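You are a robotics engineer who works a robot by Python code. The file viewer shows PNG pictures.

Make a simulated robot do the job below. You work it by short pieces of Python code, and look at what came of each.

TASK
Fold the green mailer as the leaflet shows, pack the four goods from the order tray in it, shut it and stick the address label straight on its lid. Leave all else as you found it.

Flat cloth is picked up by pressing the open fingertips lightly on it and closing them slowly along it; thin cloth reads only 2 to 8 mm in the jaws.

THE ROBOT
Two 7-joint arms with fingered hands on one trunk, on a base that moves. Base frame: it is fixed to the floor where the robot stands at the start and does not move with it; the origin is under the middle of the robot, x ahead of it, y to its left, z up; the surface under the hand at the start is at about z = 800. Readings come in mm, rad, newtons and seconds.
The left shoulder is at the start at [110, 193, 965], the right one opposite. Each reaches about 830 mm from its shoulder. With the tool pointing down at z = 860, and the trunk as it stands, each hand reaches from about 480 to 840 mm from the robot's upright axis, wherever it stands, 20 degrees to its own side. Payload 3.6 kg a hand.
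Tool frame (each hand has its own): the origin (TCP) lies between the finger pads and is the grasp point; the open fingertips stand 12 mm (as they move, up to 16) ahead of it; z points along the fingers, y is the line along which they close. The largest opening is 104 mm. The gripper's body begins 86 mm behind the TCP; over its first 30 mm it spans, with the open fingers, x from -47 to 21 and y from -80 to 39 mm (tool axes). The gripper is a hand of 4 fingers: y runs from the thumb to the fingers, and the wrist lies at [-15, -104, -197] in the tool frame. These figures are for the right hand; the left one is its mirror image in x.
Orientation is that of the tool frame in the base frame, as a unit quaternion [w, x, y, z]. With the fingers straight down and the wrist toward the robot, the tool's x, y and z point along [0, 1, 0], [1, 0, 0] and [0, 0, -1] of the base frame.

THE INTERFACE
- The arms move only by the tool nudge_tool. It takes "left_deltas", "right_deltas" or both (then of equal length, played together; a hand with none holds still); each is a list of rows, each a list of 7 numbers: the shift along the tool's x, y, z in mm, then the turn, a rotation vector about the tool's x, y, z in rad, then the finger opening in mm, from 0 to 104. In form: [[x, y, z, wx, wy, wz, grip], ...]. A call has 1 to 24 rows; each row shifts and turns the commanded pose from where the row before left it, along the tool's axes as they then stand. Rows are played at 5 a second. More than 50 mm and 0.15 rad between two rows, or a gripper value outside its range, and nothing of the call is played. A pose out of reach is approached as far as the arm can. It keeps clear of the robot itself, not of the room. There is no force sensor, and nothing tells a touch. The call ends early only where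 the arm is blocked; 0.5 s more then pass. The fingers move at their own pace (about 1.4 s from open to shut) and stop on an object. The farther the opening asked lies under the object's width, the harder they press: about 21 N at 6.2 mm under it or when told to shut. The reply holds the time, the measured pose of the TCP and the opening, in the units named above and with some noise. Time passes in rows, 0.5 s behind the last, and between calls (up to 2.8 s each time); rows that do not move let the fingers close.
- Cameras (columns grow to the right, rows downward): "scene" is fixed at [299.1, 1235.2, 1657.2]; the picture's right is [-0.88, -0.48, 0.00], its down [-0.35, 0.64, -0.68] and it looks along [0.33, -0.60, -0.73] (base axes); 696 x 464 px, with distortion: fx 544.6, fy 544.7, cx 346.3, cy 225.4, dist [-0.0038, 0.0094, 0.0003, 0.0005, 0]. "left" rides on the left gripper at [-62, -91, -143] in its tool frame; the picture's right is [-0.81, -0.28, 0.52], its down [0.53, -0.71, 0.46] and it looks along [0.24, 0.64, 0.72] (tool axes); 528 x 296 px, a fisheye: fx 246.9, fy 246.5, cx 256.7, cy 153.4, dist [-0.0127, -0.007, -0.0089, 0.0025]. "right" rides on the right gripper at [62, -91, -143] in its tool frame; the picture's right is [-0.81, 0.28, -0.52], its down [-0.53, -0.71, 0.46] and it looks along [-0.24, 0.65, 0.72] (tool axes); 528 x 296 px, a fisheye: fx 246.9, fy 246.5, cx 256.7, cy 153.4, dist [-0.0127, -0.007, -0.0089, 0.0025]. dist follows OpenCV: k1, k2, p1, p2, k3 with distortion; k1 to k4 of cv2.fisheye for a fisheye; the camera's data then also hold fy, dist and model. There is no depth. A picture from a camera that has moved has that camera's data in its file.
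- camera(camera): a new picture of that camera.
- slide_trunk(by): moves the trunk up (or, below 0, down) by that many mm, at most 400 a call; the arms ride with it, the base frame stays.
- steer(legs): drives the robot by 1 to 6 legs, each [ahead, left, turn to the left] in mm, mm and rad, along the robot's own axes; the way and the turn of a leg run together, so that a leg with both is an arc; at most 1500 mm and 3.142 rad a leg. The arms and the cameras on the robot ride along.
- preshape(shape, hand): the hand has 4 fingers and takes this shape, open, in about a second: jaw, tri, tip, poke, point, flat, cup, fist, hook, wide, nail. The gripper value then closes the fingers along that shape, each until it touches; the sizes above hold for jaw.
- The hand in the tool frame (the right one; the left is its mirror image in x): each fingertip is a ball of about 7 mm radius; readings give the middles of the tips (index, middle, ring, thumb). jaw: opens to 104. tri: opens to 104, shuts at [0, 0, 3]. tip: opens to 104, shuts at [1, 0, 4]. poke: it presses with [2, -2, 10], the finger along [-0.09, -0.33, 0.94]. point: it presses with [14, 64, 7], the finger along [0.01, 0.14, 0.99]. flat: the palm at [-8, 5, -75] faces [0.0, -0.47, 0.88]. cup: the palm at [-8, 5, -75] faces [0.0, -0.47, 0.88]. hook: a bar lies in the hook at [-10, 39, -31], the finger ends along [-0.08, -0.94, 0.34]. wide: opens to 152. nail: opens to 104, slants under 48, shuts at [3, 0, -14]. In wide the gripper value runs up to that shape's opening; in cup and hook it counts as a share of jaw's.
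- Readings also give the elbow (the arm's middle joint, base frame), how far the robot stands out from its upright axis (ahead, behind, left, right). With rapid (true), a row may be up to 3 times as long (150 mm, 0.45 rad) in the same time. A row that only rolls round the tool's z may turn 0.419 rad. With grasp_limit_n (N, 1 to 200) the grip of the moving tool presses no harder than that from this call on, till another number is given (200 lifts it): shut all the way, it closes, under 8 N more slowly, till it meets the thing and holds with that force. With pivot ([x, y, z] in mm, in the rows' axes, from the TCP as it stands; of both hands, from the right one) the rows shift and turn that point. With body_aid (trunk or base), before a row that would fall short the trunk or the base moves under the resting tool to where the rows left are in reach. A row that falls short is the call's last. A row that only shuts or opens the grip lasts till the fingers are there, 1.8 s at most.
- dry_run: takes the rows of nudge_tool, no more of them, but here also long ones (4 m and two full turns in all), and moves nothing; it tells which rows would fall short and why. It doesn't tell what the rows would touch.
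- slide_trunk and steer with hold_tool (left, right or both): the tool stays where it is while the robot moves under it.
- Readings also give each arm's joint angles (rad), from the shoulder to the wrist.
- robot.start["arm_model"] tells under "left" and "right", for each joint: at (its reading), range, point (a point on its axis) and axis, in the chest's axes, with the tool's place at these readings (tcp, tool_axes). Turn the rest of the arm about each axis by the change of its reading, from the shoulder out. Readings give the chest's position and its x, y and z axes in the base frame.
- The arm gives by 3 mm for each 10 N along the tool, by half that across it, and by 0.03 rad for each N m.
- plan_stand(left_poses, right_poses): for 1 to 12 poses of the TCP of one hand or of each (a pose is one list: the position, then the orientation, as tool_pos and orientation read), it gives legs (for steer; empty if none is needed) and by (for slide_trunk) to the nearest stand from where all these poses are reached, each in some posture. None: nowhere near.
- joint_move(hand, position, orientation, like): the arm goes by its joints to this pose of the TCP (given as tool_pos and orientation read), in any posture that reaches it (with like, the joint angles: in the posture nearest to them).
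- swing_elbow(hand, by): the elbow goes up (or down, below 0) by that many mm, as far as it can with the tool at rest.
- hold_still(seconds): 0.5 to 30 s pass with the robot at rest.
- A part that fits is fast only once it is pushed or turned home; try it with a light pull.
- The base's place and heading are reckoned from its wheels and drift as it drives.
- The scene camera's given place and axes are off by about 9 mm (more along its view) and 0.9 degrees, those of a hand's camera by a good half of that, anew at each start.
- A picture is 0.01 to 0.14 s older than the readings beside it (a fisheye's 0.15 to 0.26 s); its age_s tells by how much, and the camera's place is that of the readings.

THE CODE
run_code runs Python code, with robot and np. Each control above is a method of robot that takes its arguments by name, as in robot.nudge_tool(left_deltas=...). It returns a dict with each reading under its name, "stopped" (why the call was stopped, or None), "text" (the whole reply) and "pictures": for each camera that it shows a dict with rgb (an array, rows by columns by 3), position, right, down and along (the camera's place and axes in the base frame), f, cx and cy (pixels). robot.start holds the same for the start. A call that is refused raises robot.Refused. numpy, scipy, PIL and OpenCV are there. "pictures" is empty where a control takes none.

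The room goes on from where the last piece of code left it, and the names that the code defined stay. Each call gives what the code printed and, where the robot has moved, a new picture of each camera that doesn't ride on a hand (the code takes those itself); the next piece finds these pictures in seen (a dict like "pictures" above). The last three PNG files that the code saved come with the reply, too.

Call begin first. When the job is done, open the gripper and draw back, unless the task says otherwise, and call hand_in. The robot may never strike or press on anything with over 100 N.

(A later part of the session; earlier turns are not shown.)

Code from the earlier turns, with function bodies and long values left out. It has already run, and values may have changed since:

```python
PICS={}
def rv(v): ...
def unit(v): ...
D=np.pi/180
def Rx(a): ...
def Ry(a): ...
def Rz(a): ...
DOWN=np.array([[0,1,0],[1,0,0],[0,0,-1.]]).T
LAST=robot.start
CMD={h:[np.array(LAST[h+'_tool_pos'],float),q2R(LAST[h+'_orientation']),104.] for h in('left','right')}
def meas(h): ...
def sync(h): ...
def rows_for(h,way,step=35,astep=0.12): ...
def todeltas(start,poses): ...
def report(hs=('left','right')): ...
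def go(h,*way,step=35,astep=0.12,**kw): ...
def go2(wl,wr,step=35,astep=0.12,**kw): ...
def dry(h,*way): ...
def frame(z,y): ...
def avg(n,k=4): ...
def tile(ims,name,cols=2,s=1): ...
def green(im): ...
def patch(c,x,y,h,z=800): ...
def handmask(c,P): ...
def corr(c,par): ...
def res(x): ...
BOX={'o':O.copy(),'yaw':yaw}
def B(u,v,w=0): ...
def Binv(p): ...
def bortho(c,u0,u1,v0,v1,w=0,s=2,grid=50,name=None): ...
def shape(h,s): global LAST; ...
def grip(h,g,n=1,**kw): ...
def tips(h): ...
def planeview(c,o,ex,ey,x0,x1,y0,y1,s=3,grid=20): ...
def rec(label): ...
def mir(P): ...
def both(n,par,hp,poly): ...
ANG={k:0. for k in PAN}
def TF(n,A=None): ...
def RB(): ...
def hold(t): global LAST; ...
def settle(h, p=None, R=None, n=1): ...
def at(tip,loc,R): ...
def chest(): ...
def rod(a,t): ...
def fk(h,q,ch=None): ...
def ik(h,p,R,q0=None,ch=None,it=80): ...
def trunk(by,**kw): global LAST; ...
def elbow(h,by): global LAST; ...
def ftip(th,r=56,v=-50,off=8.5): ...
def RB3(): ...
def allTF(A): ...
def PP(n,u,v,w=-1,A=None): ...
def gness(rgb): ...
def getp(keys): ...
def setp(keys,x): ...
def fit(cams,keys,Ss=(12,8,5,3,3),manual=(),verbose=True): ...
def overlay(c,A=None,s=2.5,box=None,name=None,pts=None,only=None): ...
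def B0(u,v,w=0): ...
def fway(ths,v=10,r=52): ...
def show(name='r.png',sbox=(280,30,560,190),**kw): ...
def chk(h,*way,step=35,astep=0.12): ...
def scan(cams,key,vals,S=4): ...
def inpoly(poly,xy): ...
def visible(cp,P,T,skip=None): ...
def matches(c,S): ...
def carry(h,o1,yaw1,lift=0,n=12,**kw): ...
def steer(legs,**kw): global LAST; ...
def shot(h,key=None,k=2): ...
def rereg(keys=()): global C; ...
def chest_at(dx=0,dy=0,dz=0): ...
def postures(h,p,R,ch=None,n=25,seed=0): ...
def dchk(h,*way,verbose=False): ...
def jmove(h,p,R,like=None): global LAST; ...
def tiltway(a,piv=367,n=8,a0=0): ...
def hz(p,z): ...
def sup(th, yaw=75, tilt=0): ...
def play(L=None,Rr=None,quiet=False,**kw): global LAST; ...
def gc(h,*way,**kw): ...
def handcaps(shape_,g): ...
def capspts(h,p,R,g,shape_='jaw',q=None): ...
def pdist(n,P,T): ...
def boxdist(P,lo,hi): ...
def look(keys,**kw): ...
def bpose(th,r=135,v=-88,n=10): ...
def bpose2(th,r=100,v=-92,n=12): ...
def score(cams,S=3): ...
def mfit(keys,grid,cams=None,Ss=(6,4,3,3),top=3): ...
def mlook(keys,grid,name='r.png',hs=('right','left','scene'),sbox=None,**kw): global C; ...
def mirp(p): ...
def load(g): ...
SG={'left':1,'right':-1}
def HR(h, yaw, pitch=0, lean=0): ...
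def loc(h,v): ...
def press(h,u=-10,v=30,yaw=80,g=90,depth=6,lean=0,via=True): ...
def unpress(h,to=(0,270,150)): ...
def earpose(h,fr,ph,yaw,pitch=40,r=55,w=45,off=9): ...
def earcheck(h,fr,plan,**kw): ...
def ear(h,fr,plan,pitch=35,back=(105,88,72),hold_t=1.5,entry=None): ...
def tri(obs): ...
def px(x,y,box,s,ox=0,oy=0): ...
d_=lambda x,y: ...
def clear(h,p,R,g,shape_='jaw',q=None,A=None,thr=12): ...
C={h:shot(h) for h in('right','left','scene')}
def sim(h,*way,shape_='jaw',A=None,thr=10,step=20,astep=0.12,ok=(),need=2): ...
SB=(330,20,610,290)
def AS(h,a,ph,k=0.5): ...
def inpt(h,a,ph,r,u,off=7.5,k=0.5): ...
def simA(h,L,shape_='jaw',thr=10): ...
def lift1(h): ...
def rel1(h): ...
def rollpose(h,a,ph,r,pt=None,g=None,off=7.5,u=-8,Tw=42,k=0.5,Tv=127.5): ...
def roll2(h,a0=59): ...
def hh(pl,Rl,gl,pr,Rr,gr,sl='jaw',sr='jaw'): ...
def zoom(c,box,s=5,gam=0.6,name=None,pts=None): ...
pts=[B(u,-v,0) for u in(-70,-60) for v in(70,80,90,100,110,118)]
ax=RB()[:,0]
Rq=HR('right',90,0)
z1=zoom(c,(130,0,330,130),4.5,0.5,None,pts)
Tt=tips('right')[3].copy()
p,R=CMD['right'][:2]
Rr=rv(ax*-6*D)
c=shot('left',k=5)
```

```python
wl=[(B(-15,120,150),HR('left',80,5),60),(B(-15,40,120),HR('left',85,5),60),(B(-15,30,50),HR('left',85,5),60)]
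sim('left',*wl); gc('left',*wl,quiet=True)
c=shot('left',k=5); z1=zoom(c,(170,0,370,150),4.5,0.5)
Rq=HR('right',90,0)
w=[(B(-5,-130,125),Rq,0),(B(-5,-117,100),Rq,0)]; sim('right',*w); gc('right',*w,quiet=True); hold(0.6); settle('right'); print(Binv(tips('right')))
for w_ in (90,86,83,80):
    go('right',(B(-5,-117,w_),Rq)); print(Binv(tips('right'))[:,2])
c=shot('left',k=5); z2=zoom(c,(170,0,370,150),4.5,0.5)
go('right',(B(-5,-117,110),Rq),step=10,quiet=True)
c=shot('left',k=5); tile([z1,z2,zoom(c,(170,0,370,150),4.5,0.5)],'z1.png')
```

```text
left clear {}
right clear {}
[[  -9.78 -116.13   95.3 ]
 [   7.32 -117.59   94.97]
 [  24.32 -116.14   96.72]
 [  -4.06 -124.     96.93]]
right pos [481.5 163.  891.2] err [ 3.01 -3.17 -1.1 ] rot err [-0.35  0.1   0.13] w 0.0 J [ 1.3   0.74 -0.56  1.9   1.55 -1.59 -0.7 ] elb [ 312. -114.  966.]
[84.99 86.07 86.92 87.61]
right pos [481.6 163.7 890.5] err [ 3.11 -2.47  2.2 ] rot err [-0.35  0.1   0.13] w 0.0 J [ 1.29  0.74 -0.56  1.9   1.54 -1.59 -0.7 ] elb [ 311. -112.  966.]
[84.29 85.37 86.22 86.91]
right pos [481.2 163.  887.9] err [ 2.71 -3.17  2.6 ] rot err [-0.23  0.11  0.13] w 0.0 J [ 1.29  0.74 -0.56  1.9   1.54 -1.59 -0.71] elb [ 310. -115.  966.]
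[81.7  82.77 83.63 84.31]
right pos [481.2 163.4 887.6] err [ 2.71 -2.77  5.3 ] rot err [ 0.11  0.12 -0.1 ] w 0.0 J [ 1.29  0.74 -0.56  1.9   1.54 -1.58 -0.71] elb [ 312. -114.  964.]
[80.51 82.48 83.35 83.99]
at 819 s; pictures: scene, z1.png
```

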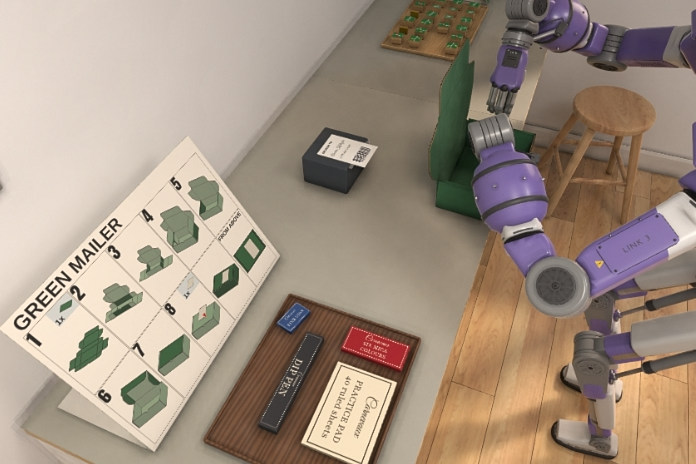

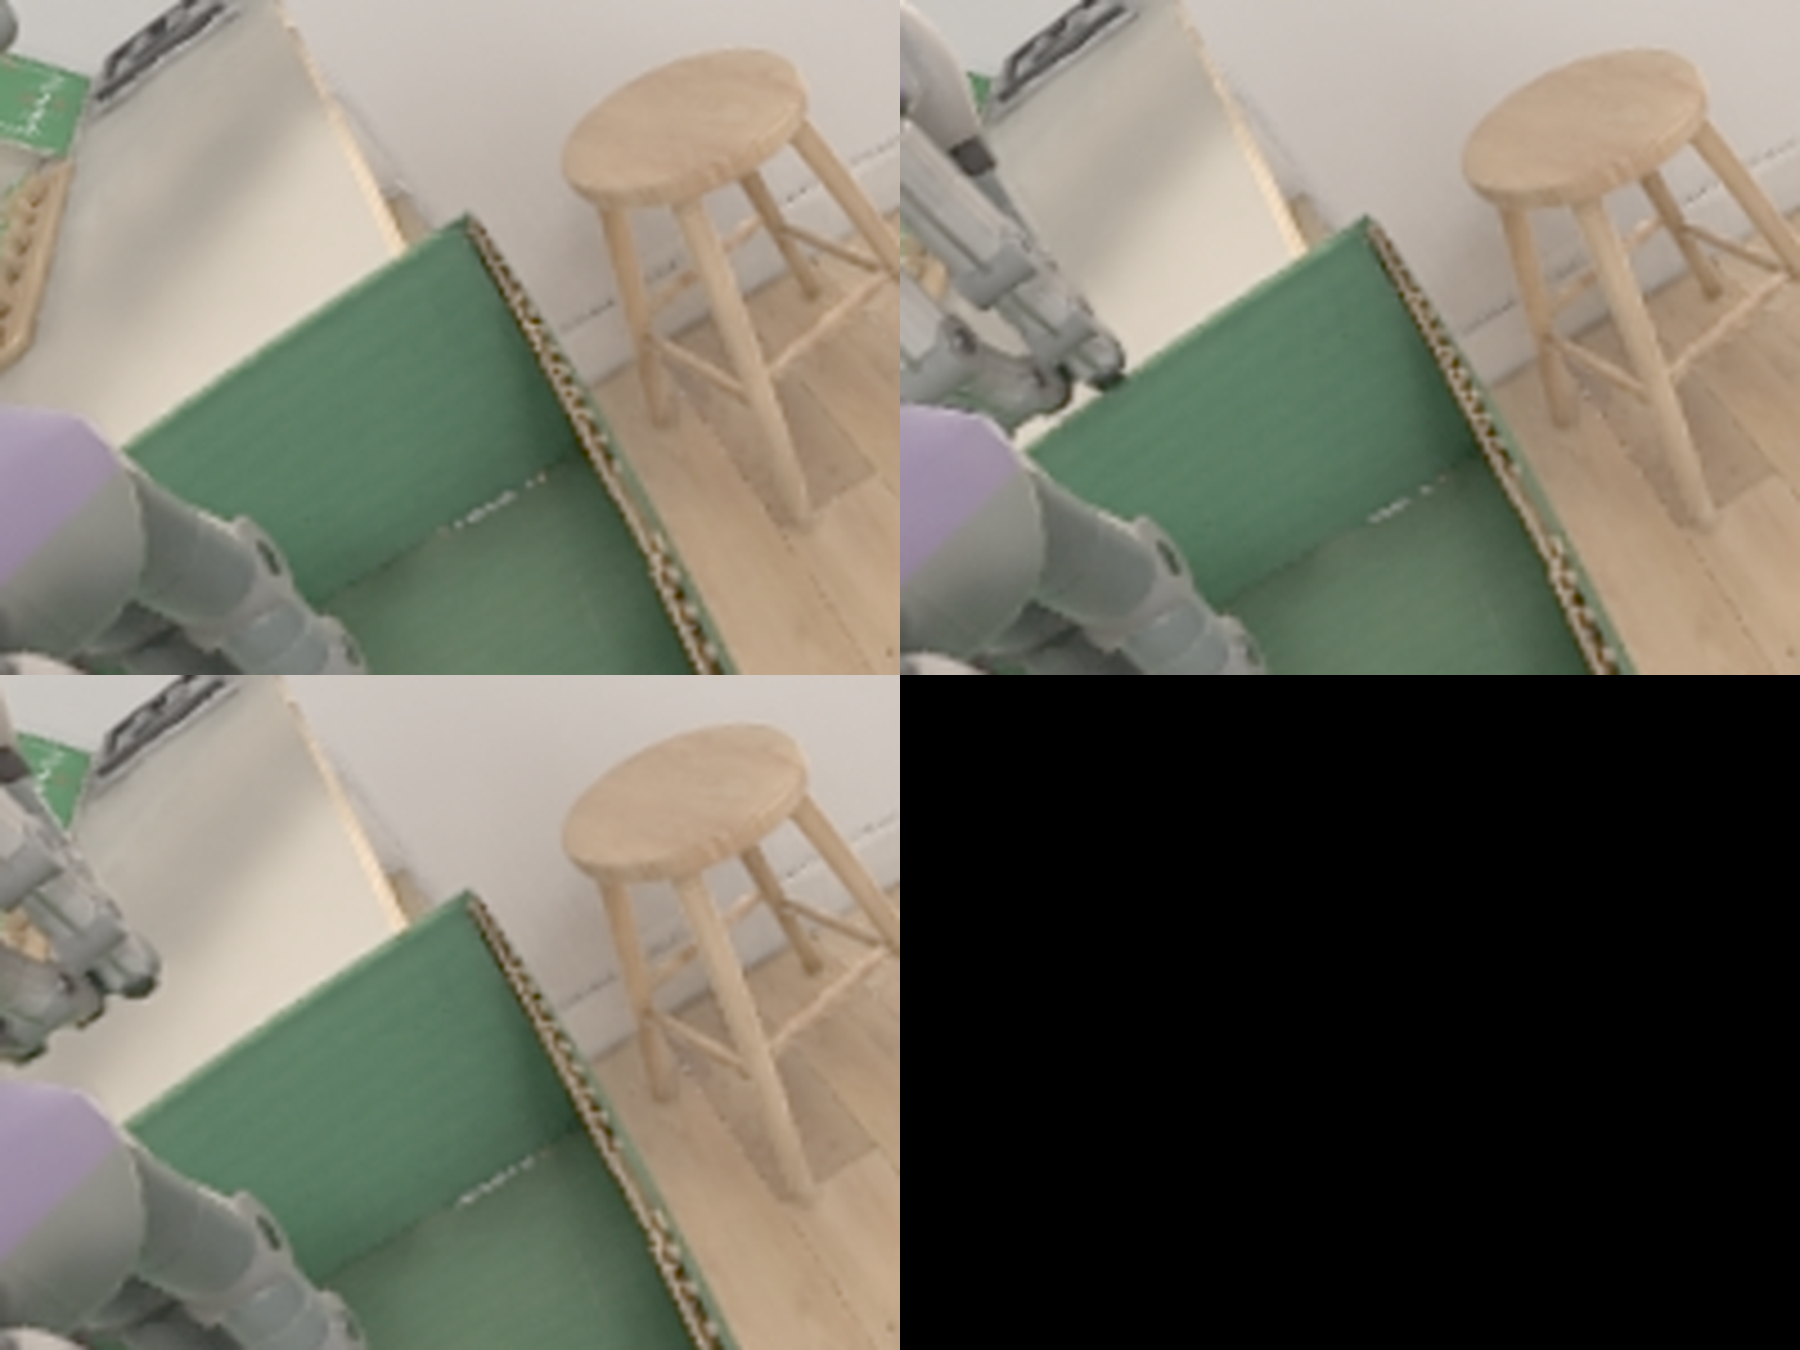

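```python
go('right',(B(-5,-108,96),Rq),quiet=True); print(Binv(tips('right')))
for w_ in (86,81):
    go('right',(B(-5,-108,w_),Rq)); print(Binv(tips('right'))[:2])
c=shot('left',k=5); z2=zoom(c,(170,0,370,150),4.5,0.5)
go('right',(B(-5,-110,110),Rq),step=10,quiet=True)
c=shot('left',k=5); tile([z2,zoom(c,(170,0,370,150),4.5,0.5)],'z1.png')
gc('left',(B(-15,35,125),None),(B(-30,190,170),HR('left',65,10),90),quiet=True)
gc('right',(B(-30,-190,170),HR('right',65,10),90),quiet=True)
mlook(['x','y','yaw','front','back','sideL','sideR'],{'back':[83,85,87,89]},sbox=SB)
```

```text
[[  -8.47 -107.83   91.61]
 [   7.94 -110.12   92.95]
 [  24.84 -108.61   93.77]
 [  -2.05 -113.61   94.5 ]]
right pos [479.9 172.1 888.6] err [ 2.14 -3.04  0.3 ] rot err [-0.12  0.22 -0.1 ] w 0.0 J [ 1.3   0.73 -0.57  1.9   1.53 -1.58 -0.69] elb [ 309. -108.  963.]
[[  -8.53 -107.4    82.12]
 [   7.88 -109.73   83.45]]
right pos [481.7 173.8 886.3] err [ 3.94 -1.34  3.  ] rot err [-0.12  0.11  0.02] w 0.0 J [ 1.29  0.72 -0.57  1.9   1.52 -1.58 -0.69] elb [ 314. -108.  962.]
[[  -6.59 -105.86   79.8 ]
 [   9.21 -108.66   81.98]]
{'x': 473.9, 'y': 283.0, 'yaw': 4.4, 'front': 87.3, 'back': 84.8, 'sideL': 90.5, 'sideR': 91.1} med 0.62 inl 654 {'base': 160, 'front': 172, 'back': 32, 'lid': 15, 'tuck': 130, 'earFL': 22, 'earFR': 13, 'earBL': 24, 'earBR': 13, 'dustL': 65, 'dustR': 59, 'sideL': 114, 'sideR': 90, 'spineL': 25, 'spineR': 44}
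at 825 s; pictures: scene, z1.png, r.png
```

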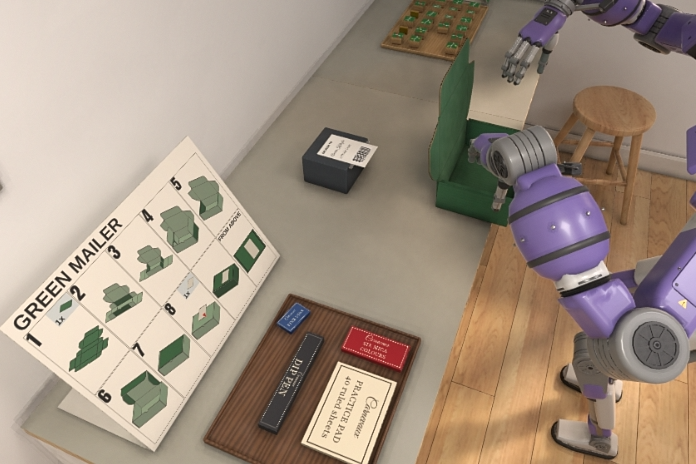

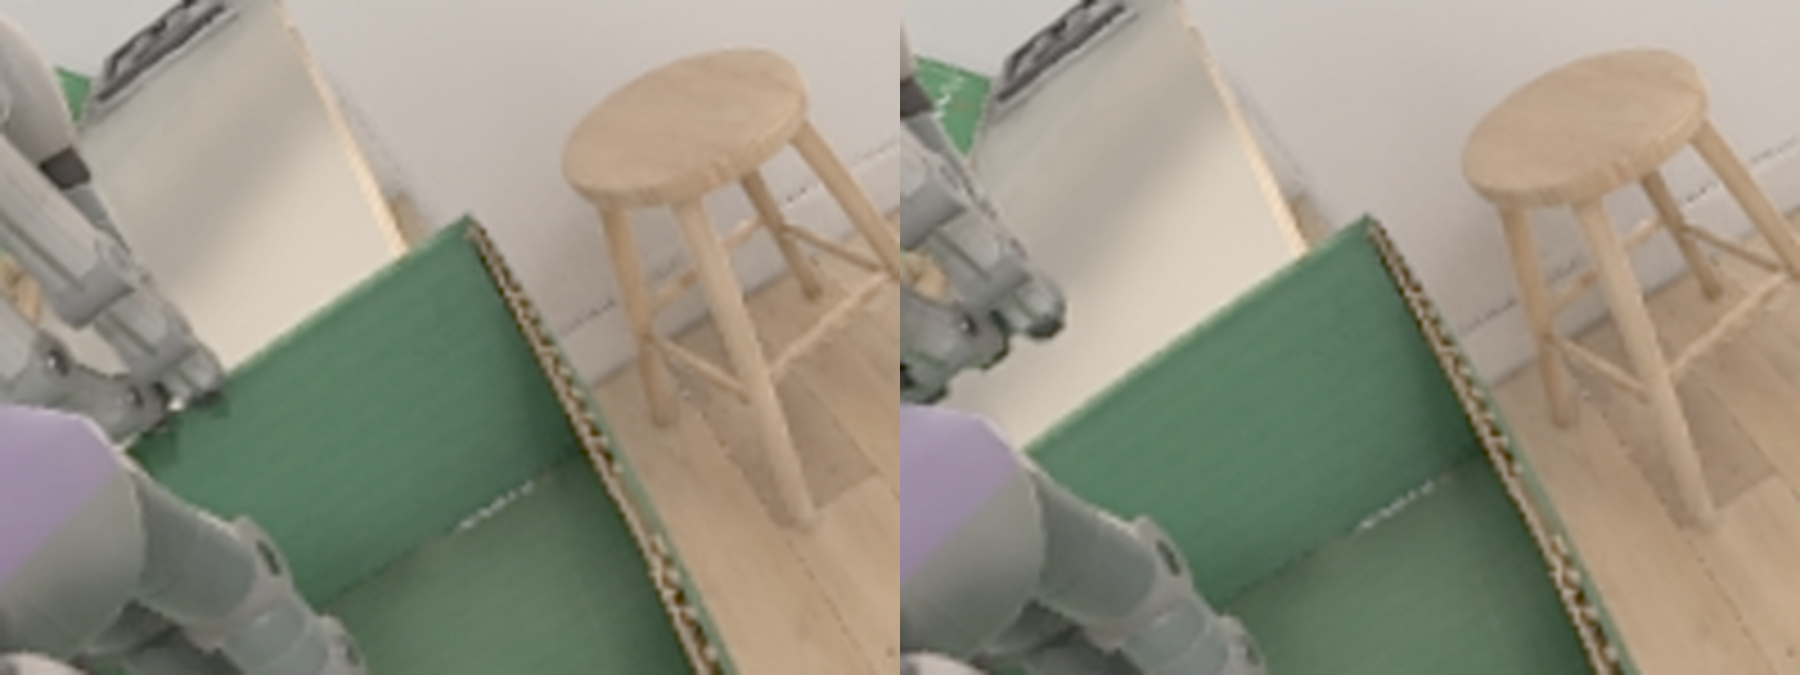

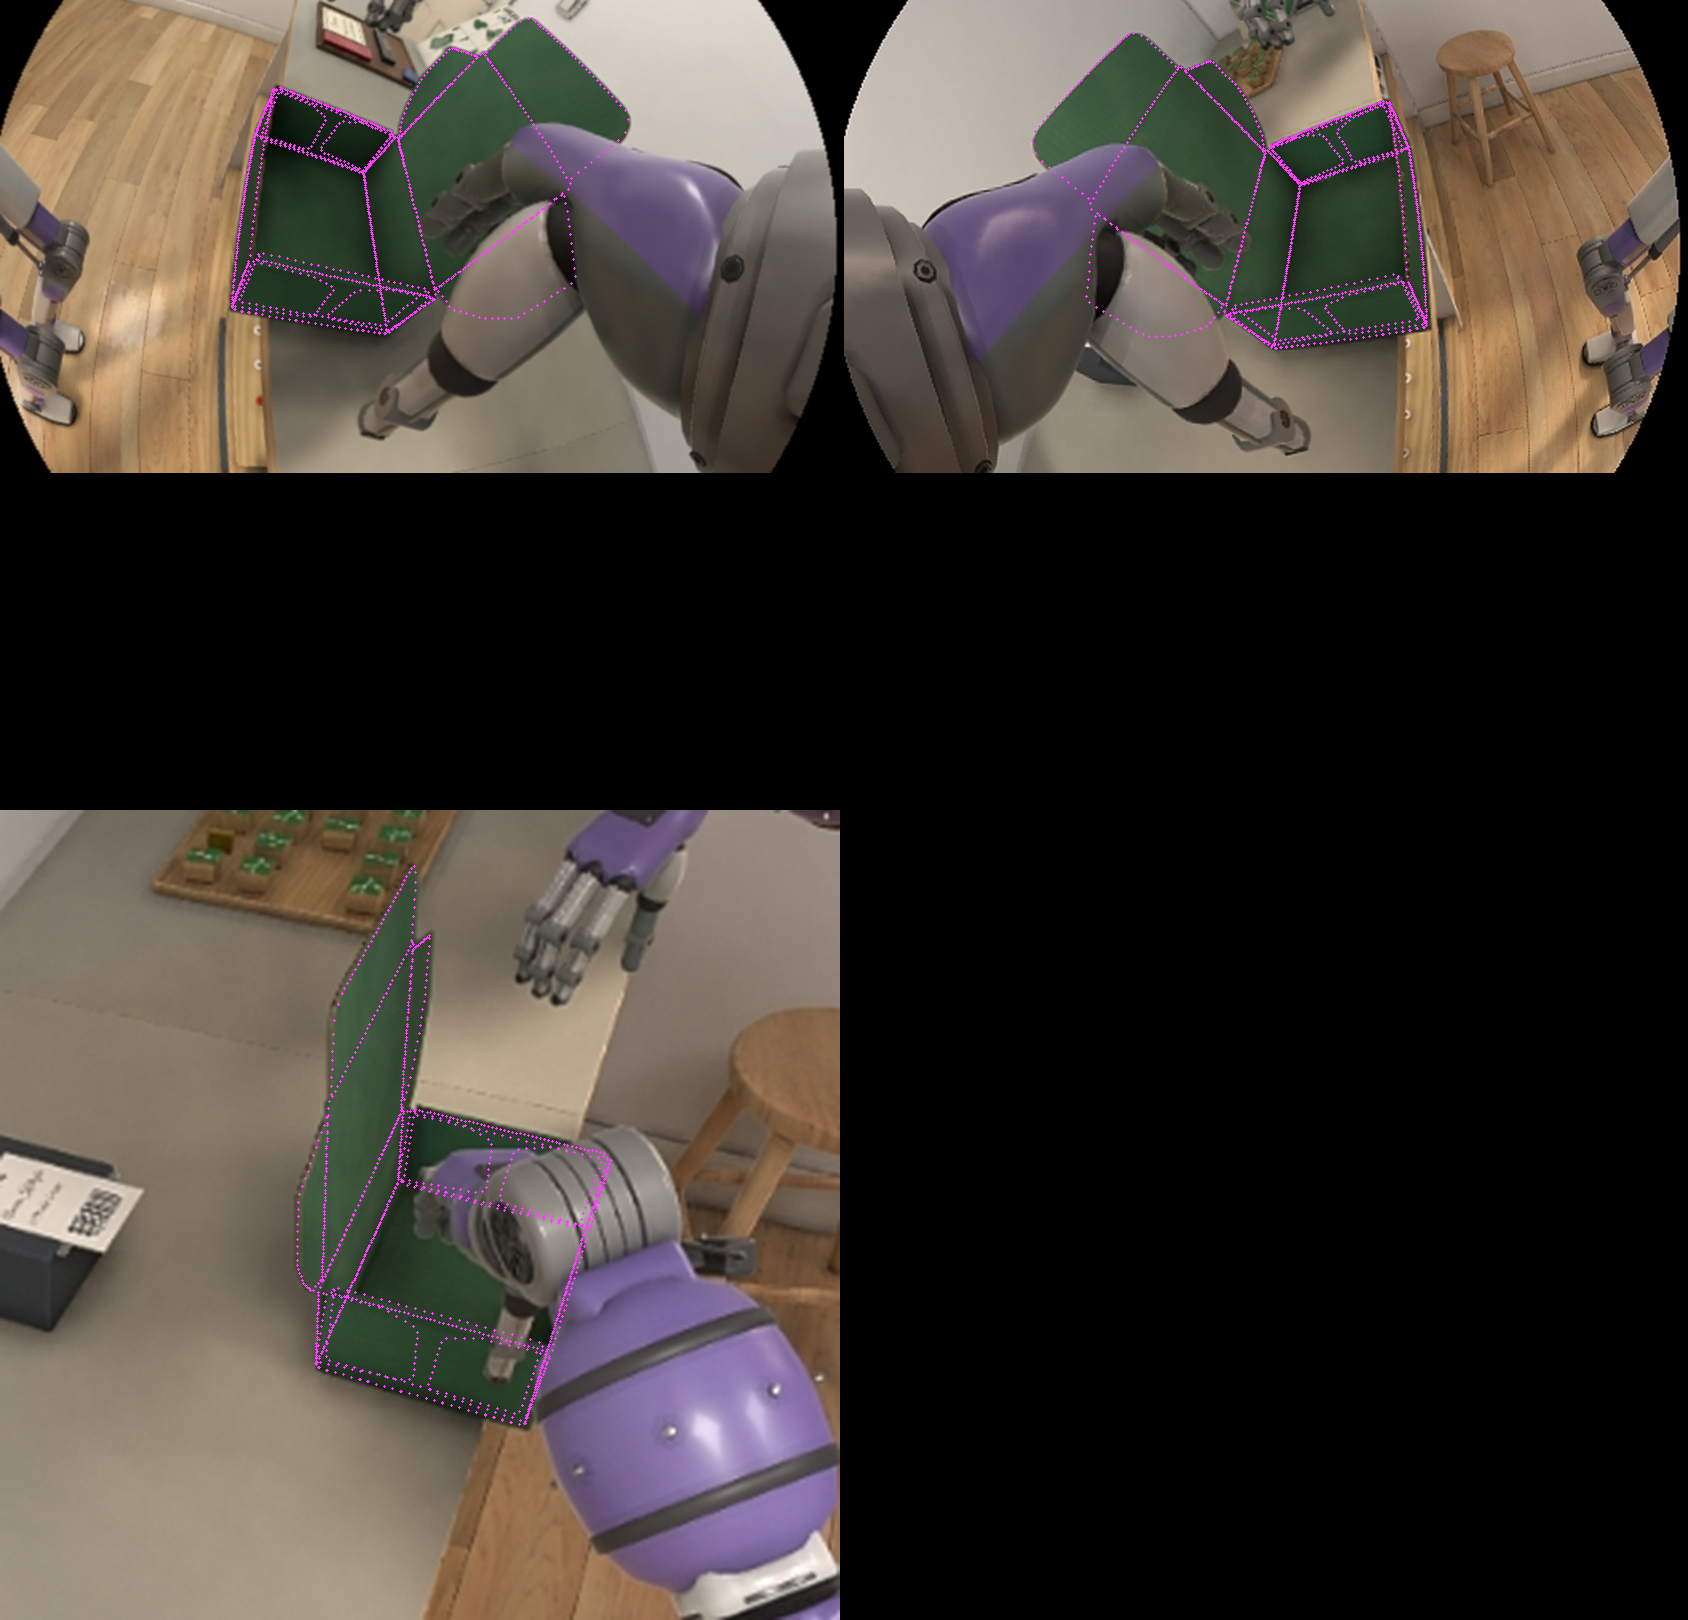

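```python
Rp=HR('right',0,0); ANG.update(sideL=90,sideR=90)
gc('left',(B(-60,260,200),HR('left',40,10),90),quiet=True)
w=[(B(-78,-90,170),HR('right',25,5),50),(B(-78,-20,120),HR('right',5,0),50),(B(-78,-20,95),Rp,50)]
sim('right',*w); print(dchk('right',*w,(B(-78,-20,45),Rp)))
```

```text
right clear {}
right 15 rows: right hand would fall short: row 6, 7, 8, 9, 10, 11, 12, 13 (row 6: joint 4 at its end (1 is at the shoulder); short by 14.0 mm and 0.087 rad; another posture of the arm reaches the last pose; with body_aid the robot looks for a place from which the rows are in reach)
False
at 827 s; pictures: scene
```

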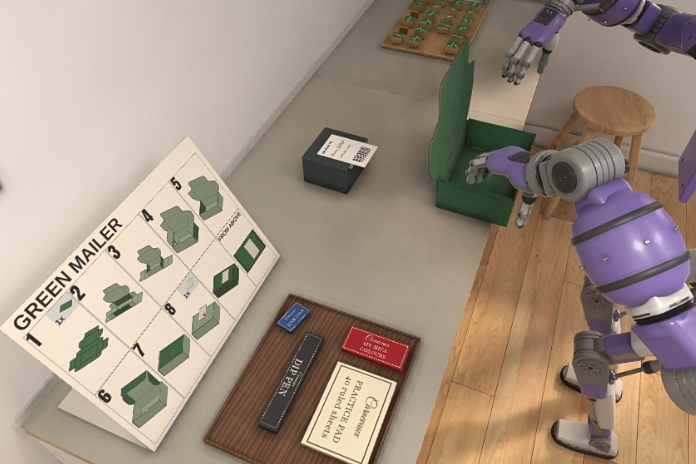

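```python
Rq=HR('right',90,0)
w=[(B(-5,-125,130),Rq,45),(B(0,-115,100),Rq,45)]; sim('right',*w); gc('right',*w,quiet=True); settle('right')
go('right',(B(0,-115,45),Rq),step=15); grip('right',0,grasp_limit_n=15); print(LAST['right_width']); sync('right')
o1=B(46,-25,0); carry('right',o1,5.8,lift=1,n=6)
pl=Binv(meas('right')[0]); Rl=RB().T@meas('right')[1]
steer([[-25,235,0]])
p,R=meas('right'); Rb=R@Rl.T; BOX['yaw']=np.arctan2(Rb[1,0],Rb[0,0])/D; o=p-RB()@pl; BOX['o'][:2]=o[:2]; print(BOX)
SB=(340,60,620,330)
mlook(['x','y','yaw','front','back'],{'yaw':[3,6,9]},sbox=SB)
```

```text
right clear {}
right pos [482.2 170.2 848.9] err [-0.64  1.9   1.6 ] rot err [0.34 0.13 0.03] w 44.5 J [ 1.22  0.73 -0.59  1.87  1.49 -1.51 -0.76] elb [ 299. -113.  948.]
6.6
right pos [531.5 148.9 848.8] err [-0.57 -0.05 -1.4 ] rot err [0.1  0.23 0.02] w 4.3 J [ 1.32  0.68 -0.6   1.62  1.52 -1.57 -0.94] elb [322. -99. 960.]
steer None [-33.5, 487.4, 0.102]
{'o': array([475.9 , 495.35, 802.3 ]), 'yaw': np.float64(5.456953739593139), 'tilt': array([0., 0.])}
{'x': 483.3, 'y': 494.3, 'yaw': 0.8, 'front': 89.9, 'back': 85.2} med 0.74 inl 506 {'base': 114, 'front': 126, 'back': 26, 'lid': 14, 'tuck': 75, 'earFL': 16, 'earFR': 33, 'earBR': 15, 'dustL': 93, 'dustR': 59, 'sideL': 103, 'sideR': 101, 'spineL': 21, 'earBL': 24, 'spineR': 26, 'innerL': 1, 'innerR': 1}
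at 836 s; pictures: scene, r.png
```

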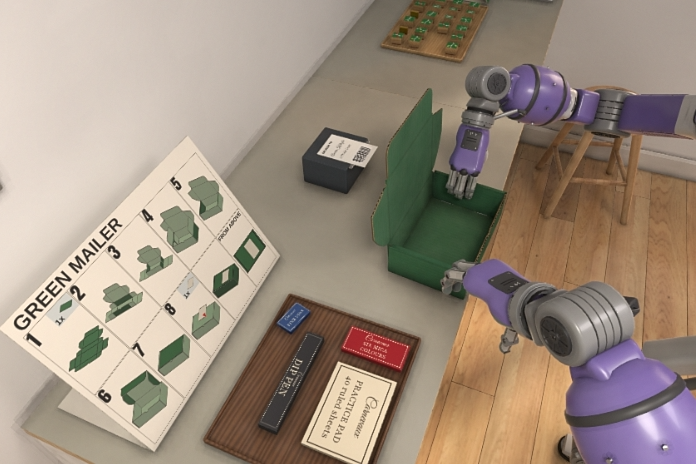

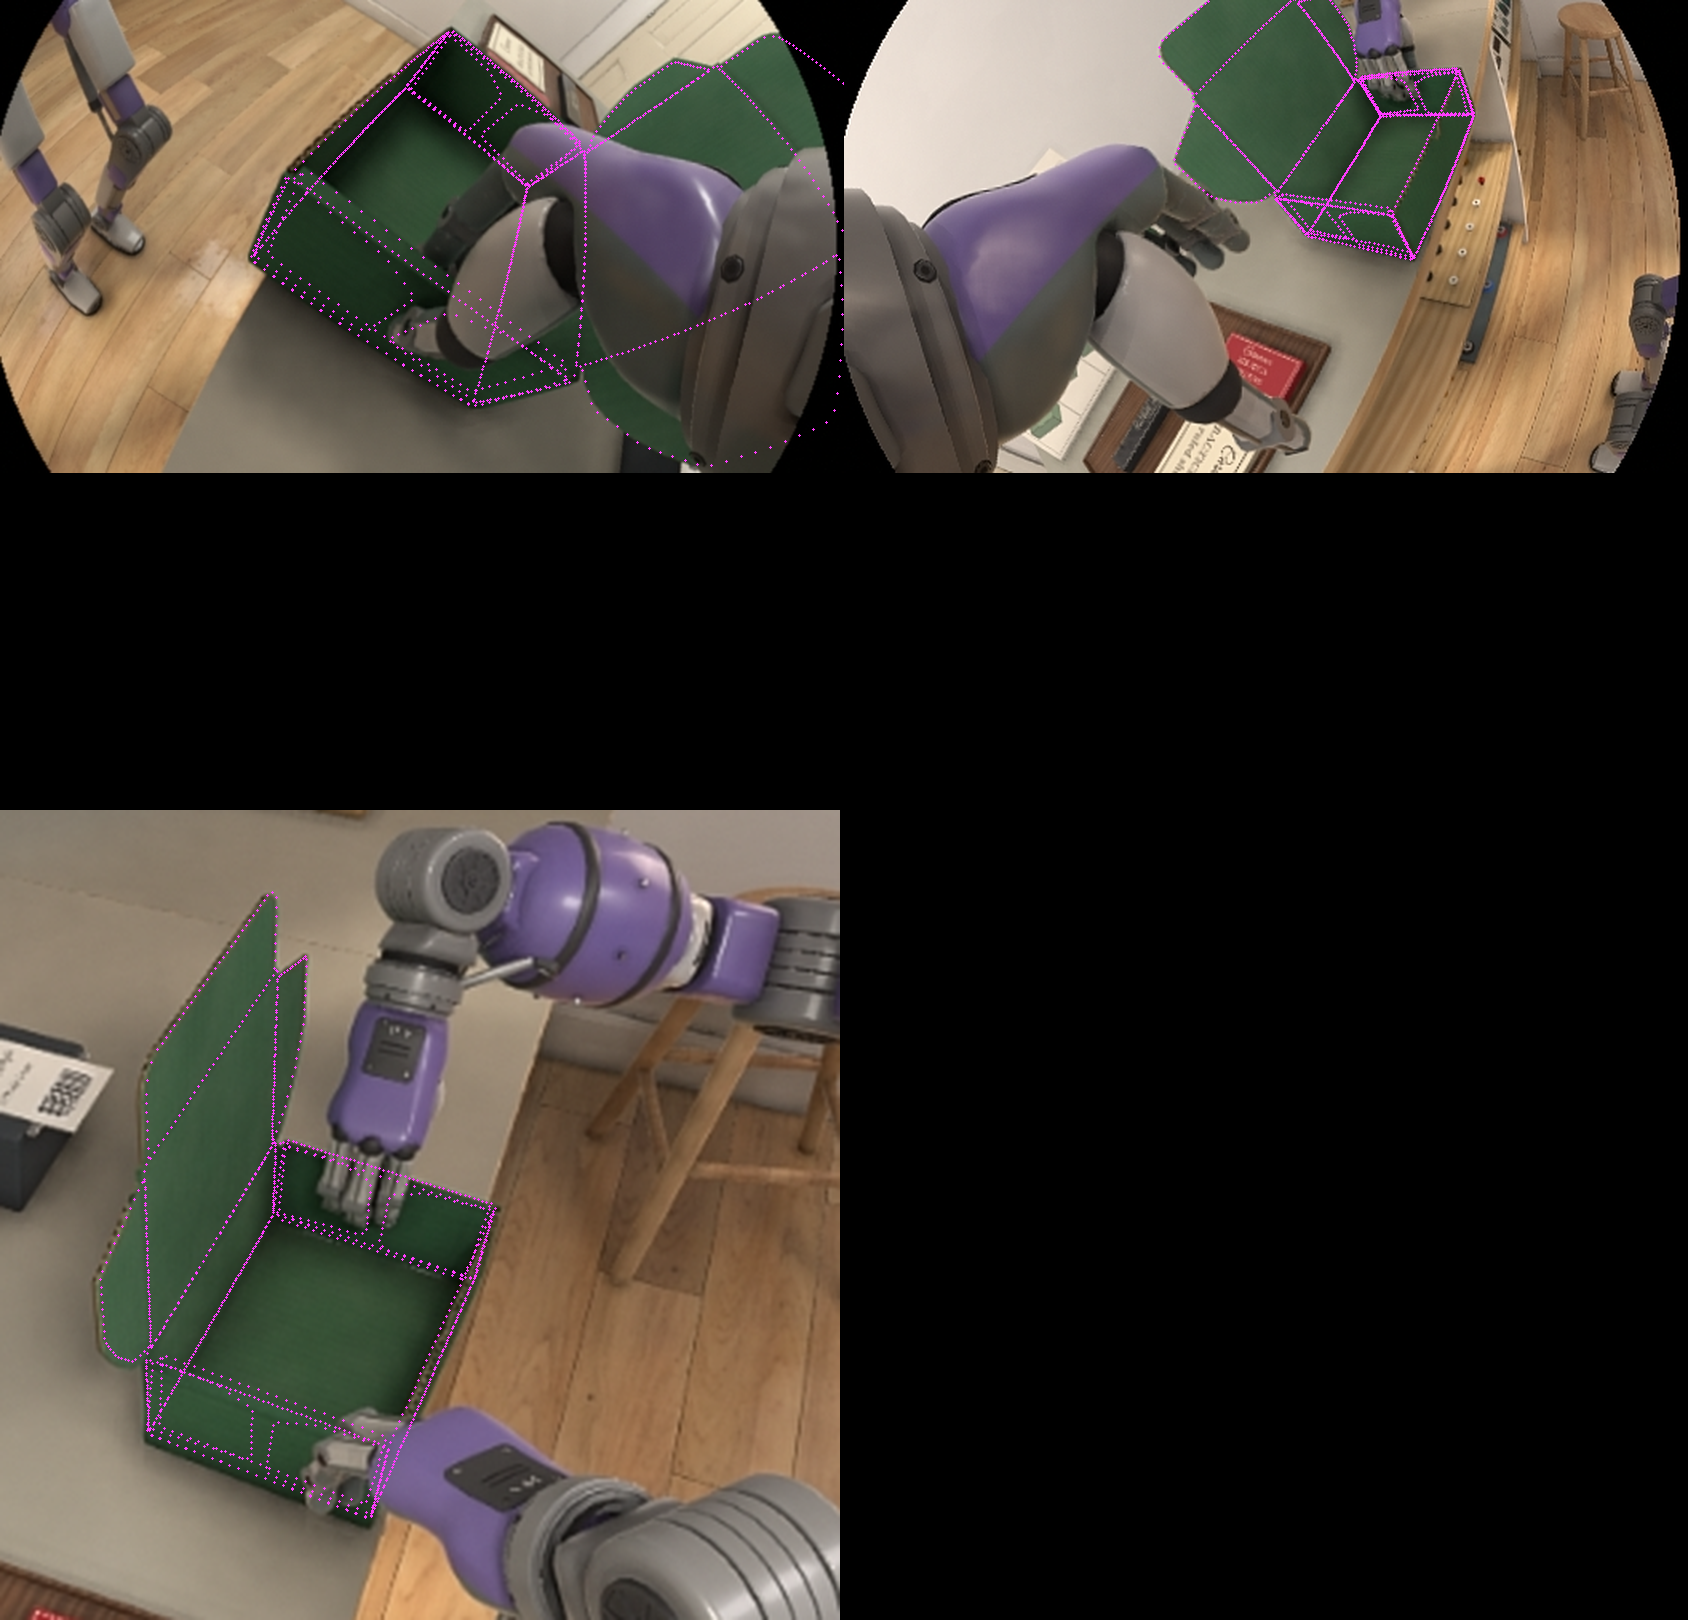

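```python
sync('right'); carry('right',np.array([507,494,802.3]),7,lift=0,n=6)
go('right',(CMD['right'][0]-[0,0,1.5],None),quiet=True)
grip('right',45,grasp_limit_n=200); sync('right')
gc('right',(CMD['right'][0]+[0,0,65],None),(B(-40,-190,170),HR('right',65,10),90),step=20,quiet=True)
mlook(['x','y','yaw','front','back'],{'yaw':[2,4,6]},sbox=SB); rereg(['front','back']); show(sbox=SB)
```

```text
right pos [520.4 384.3 849.6] err [-0.26  1.15  1.5 ] rot err [0.09 0.34 0.27] w 4.5 J [ 1.45  0.58 -0.64  1.36  1.52 -1.65 -1.14] elb [302. 170. 974.]
{'x': 505.3, 'y': 496.2, 'yaw': 8.2, 'front': 87.8, 'back': 85.1} med 0.69 inl 708 {'base': 173, 'front': 190, 'back': 30, 'lid': 15, 'tuck': 114, 'earFL': 12, 'earFR': 24, 'earBL': 23, 'earBR': 13, 'dustL': 91, 'sideL': 103, 'sideR': 113, 'spineL': 26, 'dustR': 56, 'spineR': 49}
{'x': 505.4, 'y': 498.9, 'yaw': 8.4} med 0.53 inl 249 {'base': 45, 'front': 35, 'back': 11, 'lid': 7, 'tuck': 47, 'earFR': 12, 'earBL': 11, 'earBR': 1, 'dustL': 30, 'dustR': 25, 'sideL': 29, 'sideR': 37, 'spineR': 26}
{'x': 504.9, 'y': 495.2, 'yaw': 8.3, 'front': 87.8, 'back': 85.0} med 0.61 inl 536 {'base': 128, 'front': 153, 'back': 19, 'lid': 6, 'tuck': 69, 'earFL': 12, 'earFR': 13, 'earBL': 13, 'earBR': 12, 'dustL': 61, 'dustR': 31, 'sideL': 73, 'sideR': 75, 'spineR': 24, 'innerR': 1, 'spineL': 26}
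at 842 s; pictures: scene, r.png
```

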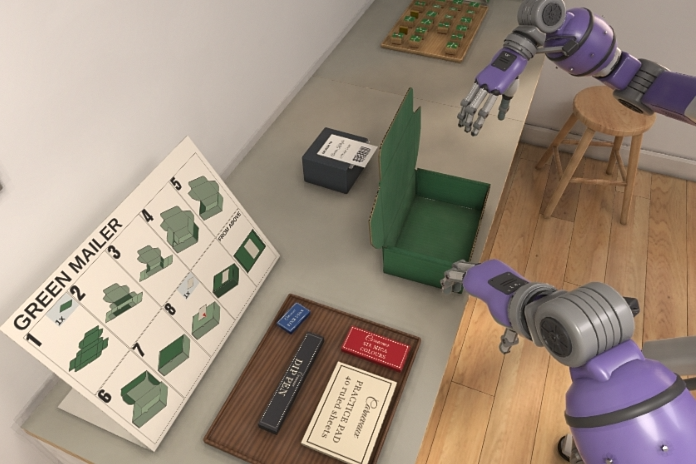

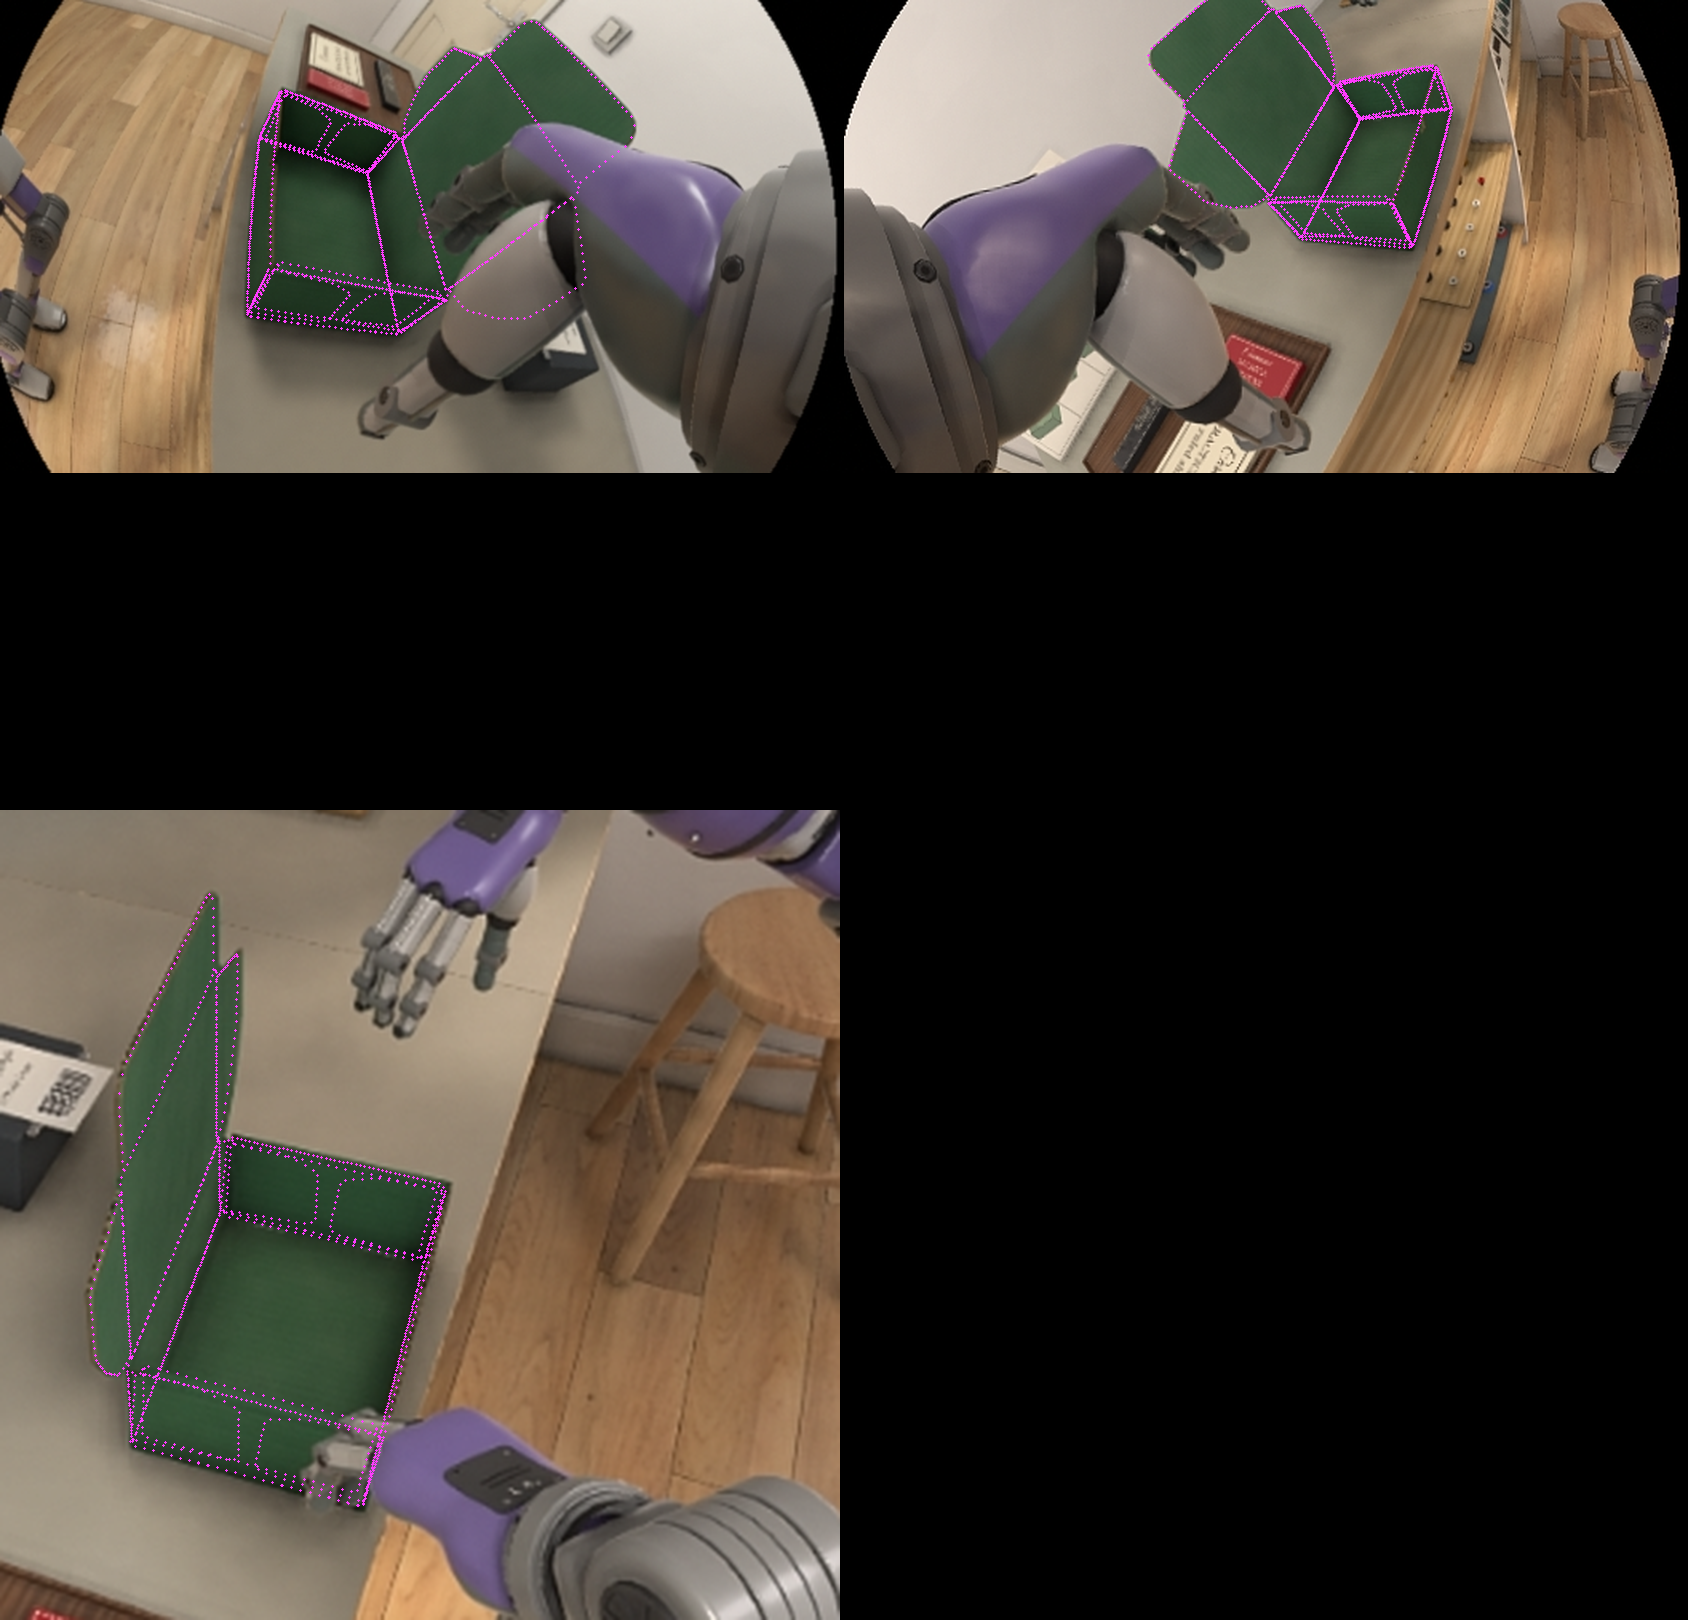

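```python
PICS['s_tray']=shot('scene',k=4)
def HW(h,yaw,pitch=0,lean=0): return Ry(-lean)@Rz(-SG[h]*yaw)@Ry(-pitch)@DOWN
ims=[]
for k,(p,yw,pt) in enumerate([((430,960,950),10,-10),((520,990,930),45,-10),((440,860,930),-10,0)]):
    R=HW('left',yw,pt)
    if dchk('left',(p,R)):
        go('left',(p,R,104),quiet=True); hold(0.5); c=shot('left','t%d'%k,k=4); ims.append(zoom(c,(0,0,528,296),1.8,0.8))
tile(ims,'z1.png')
```

```text
at 860 s; pictures: scene, z1.png
```

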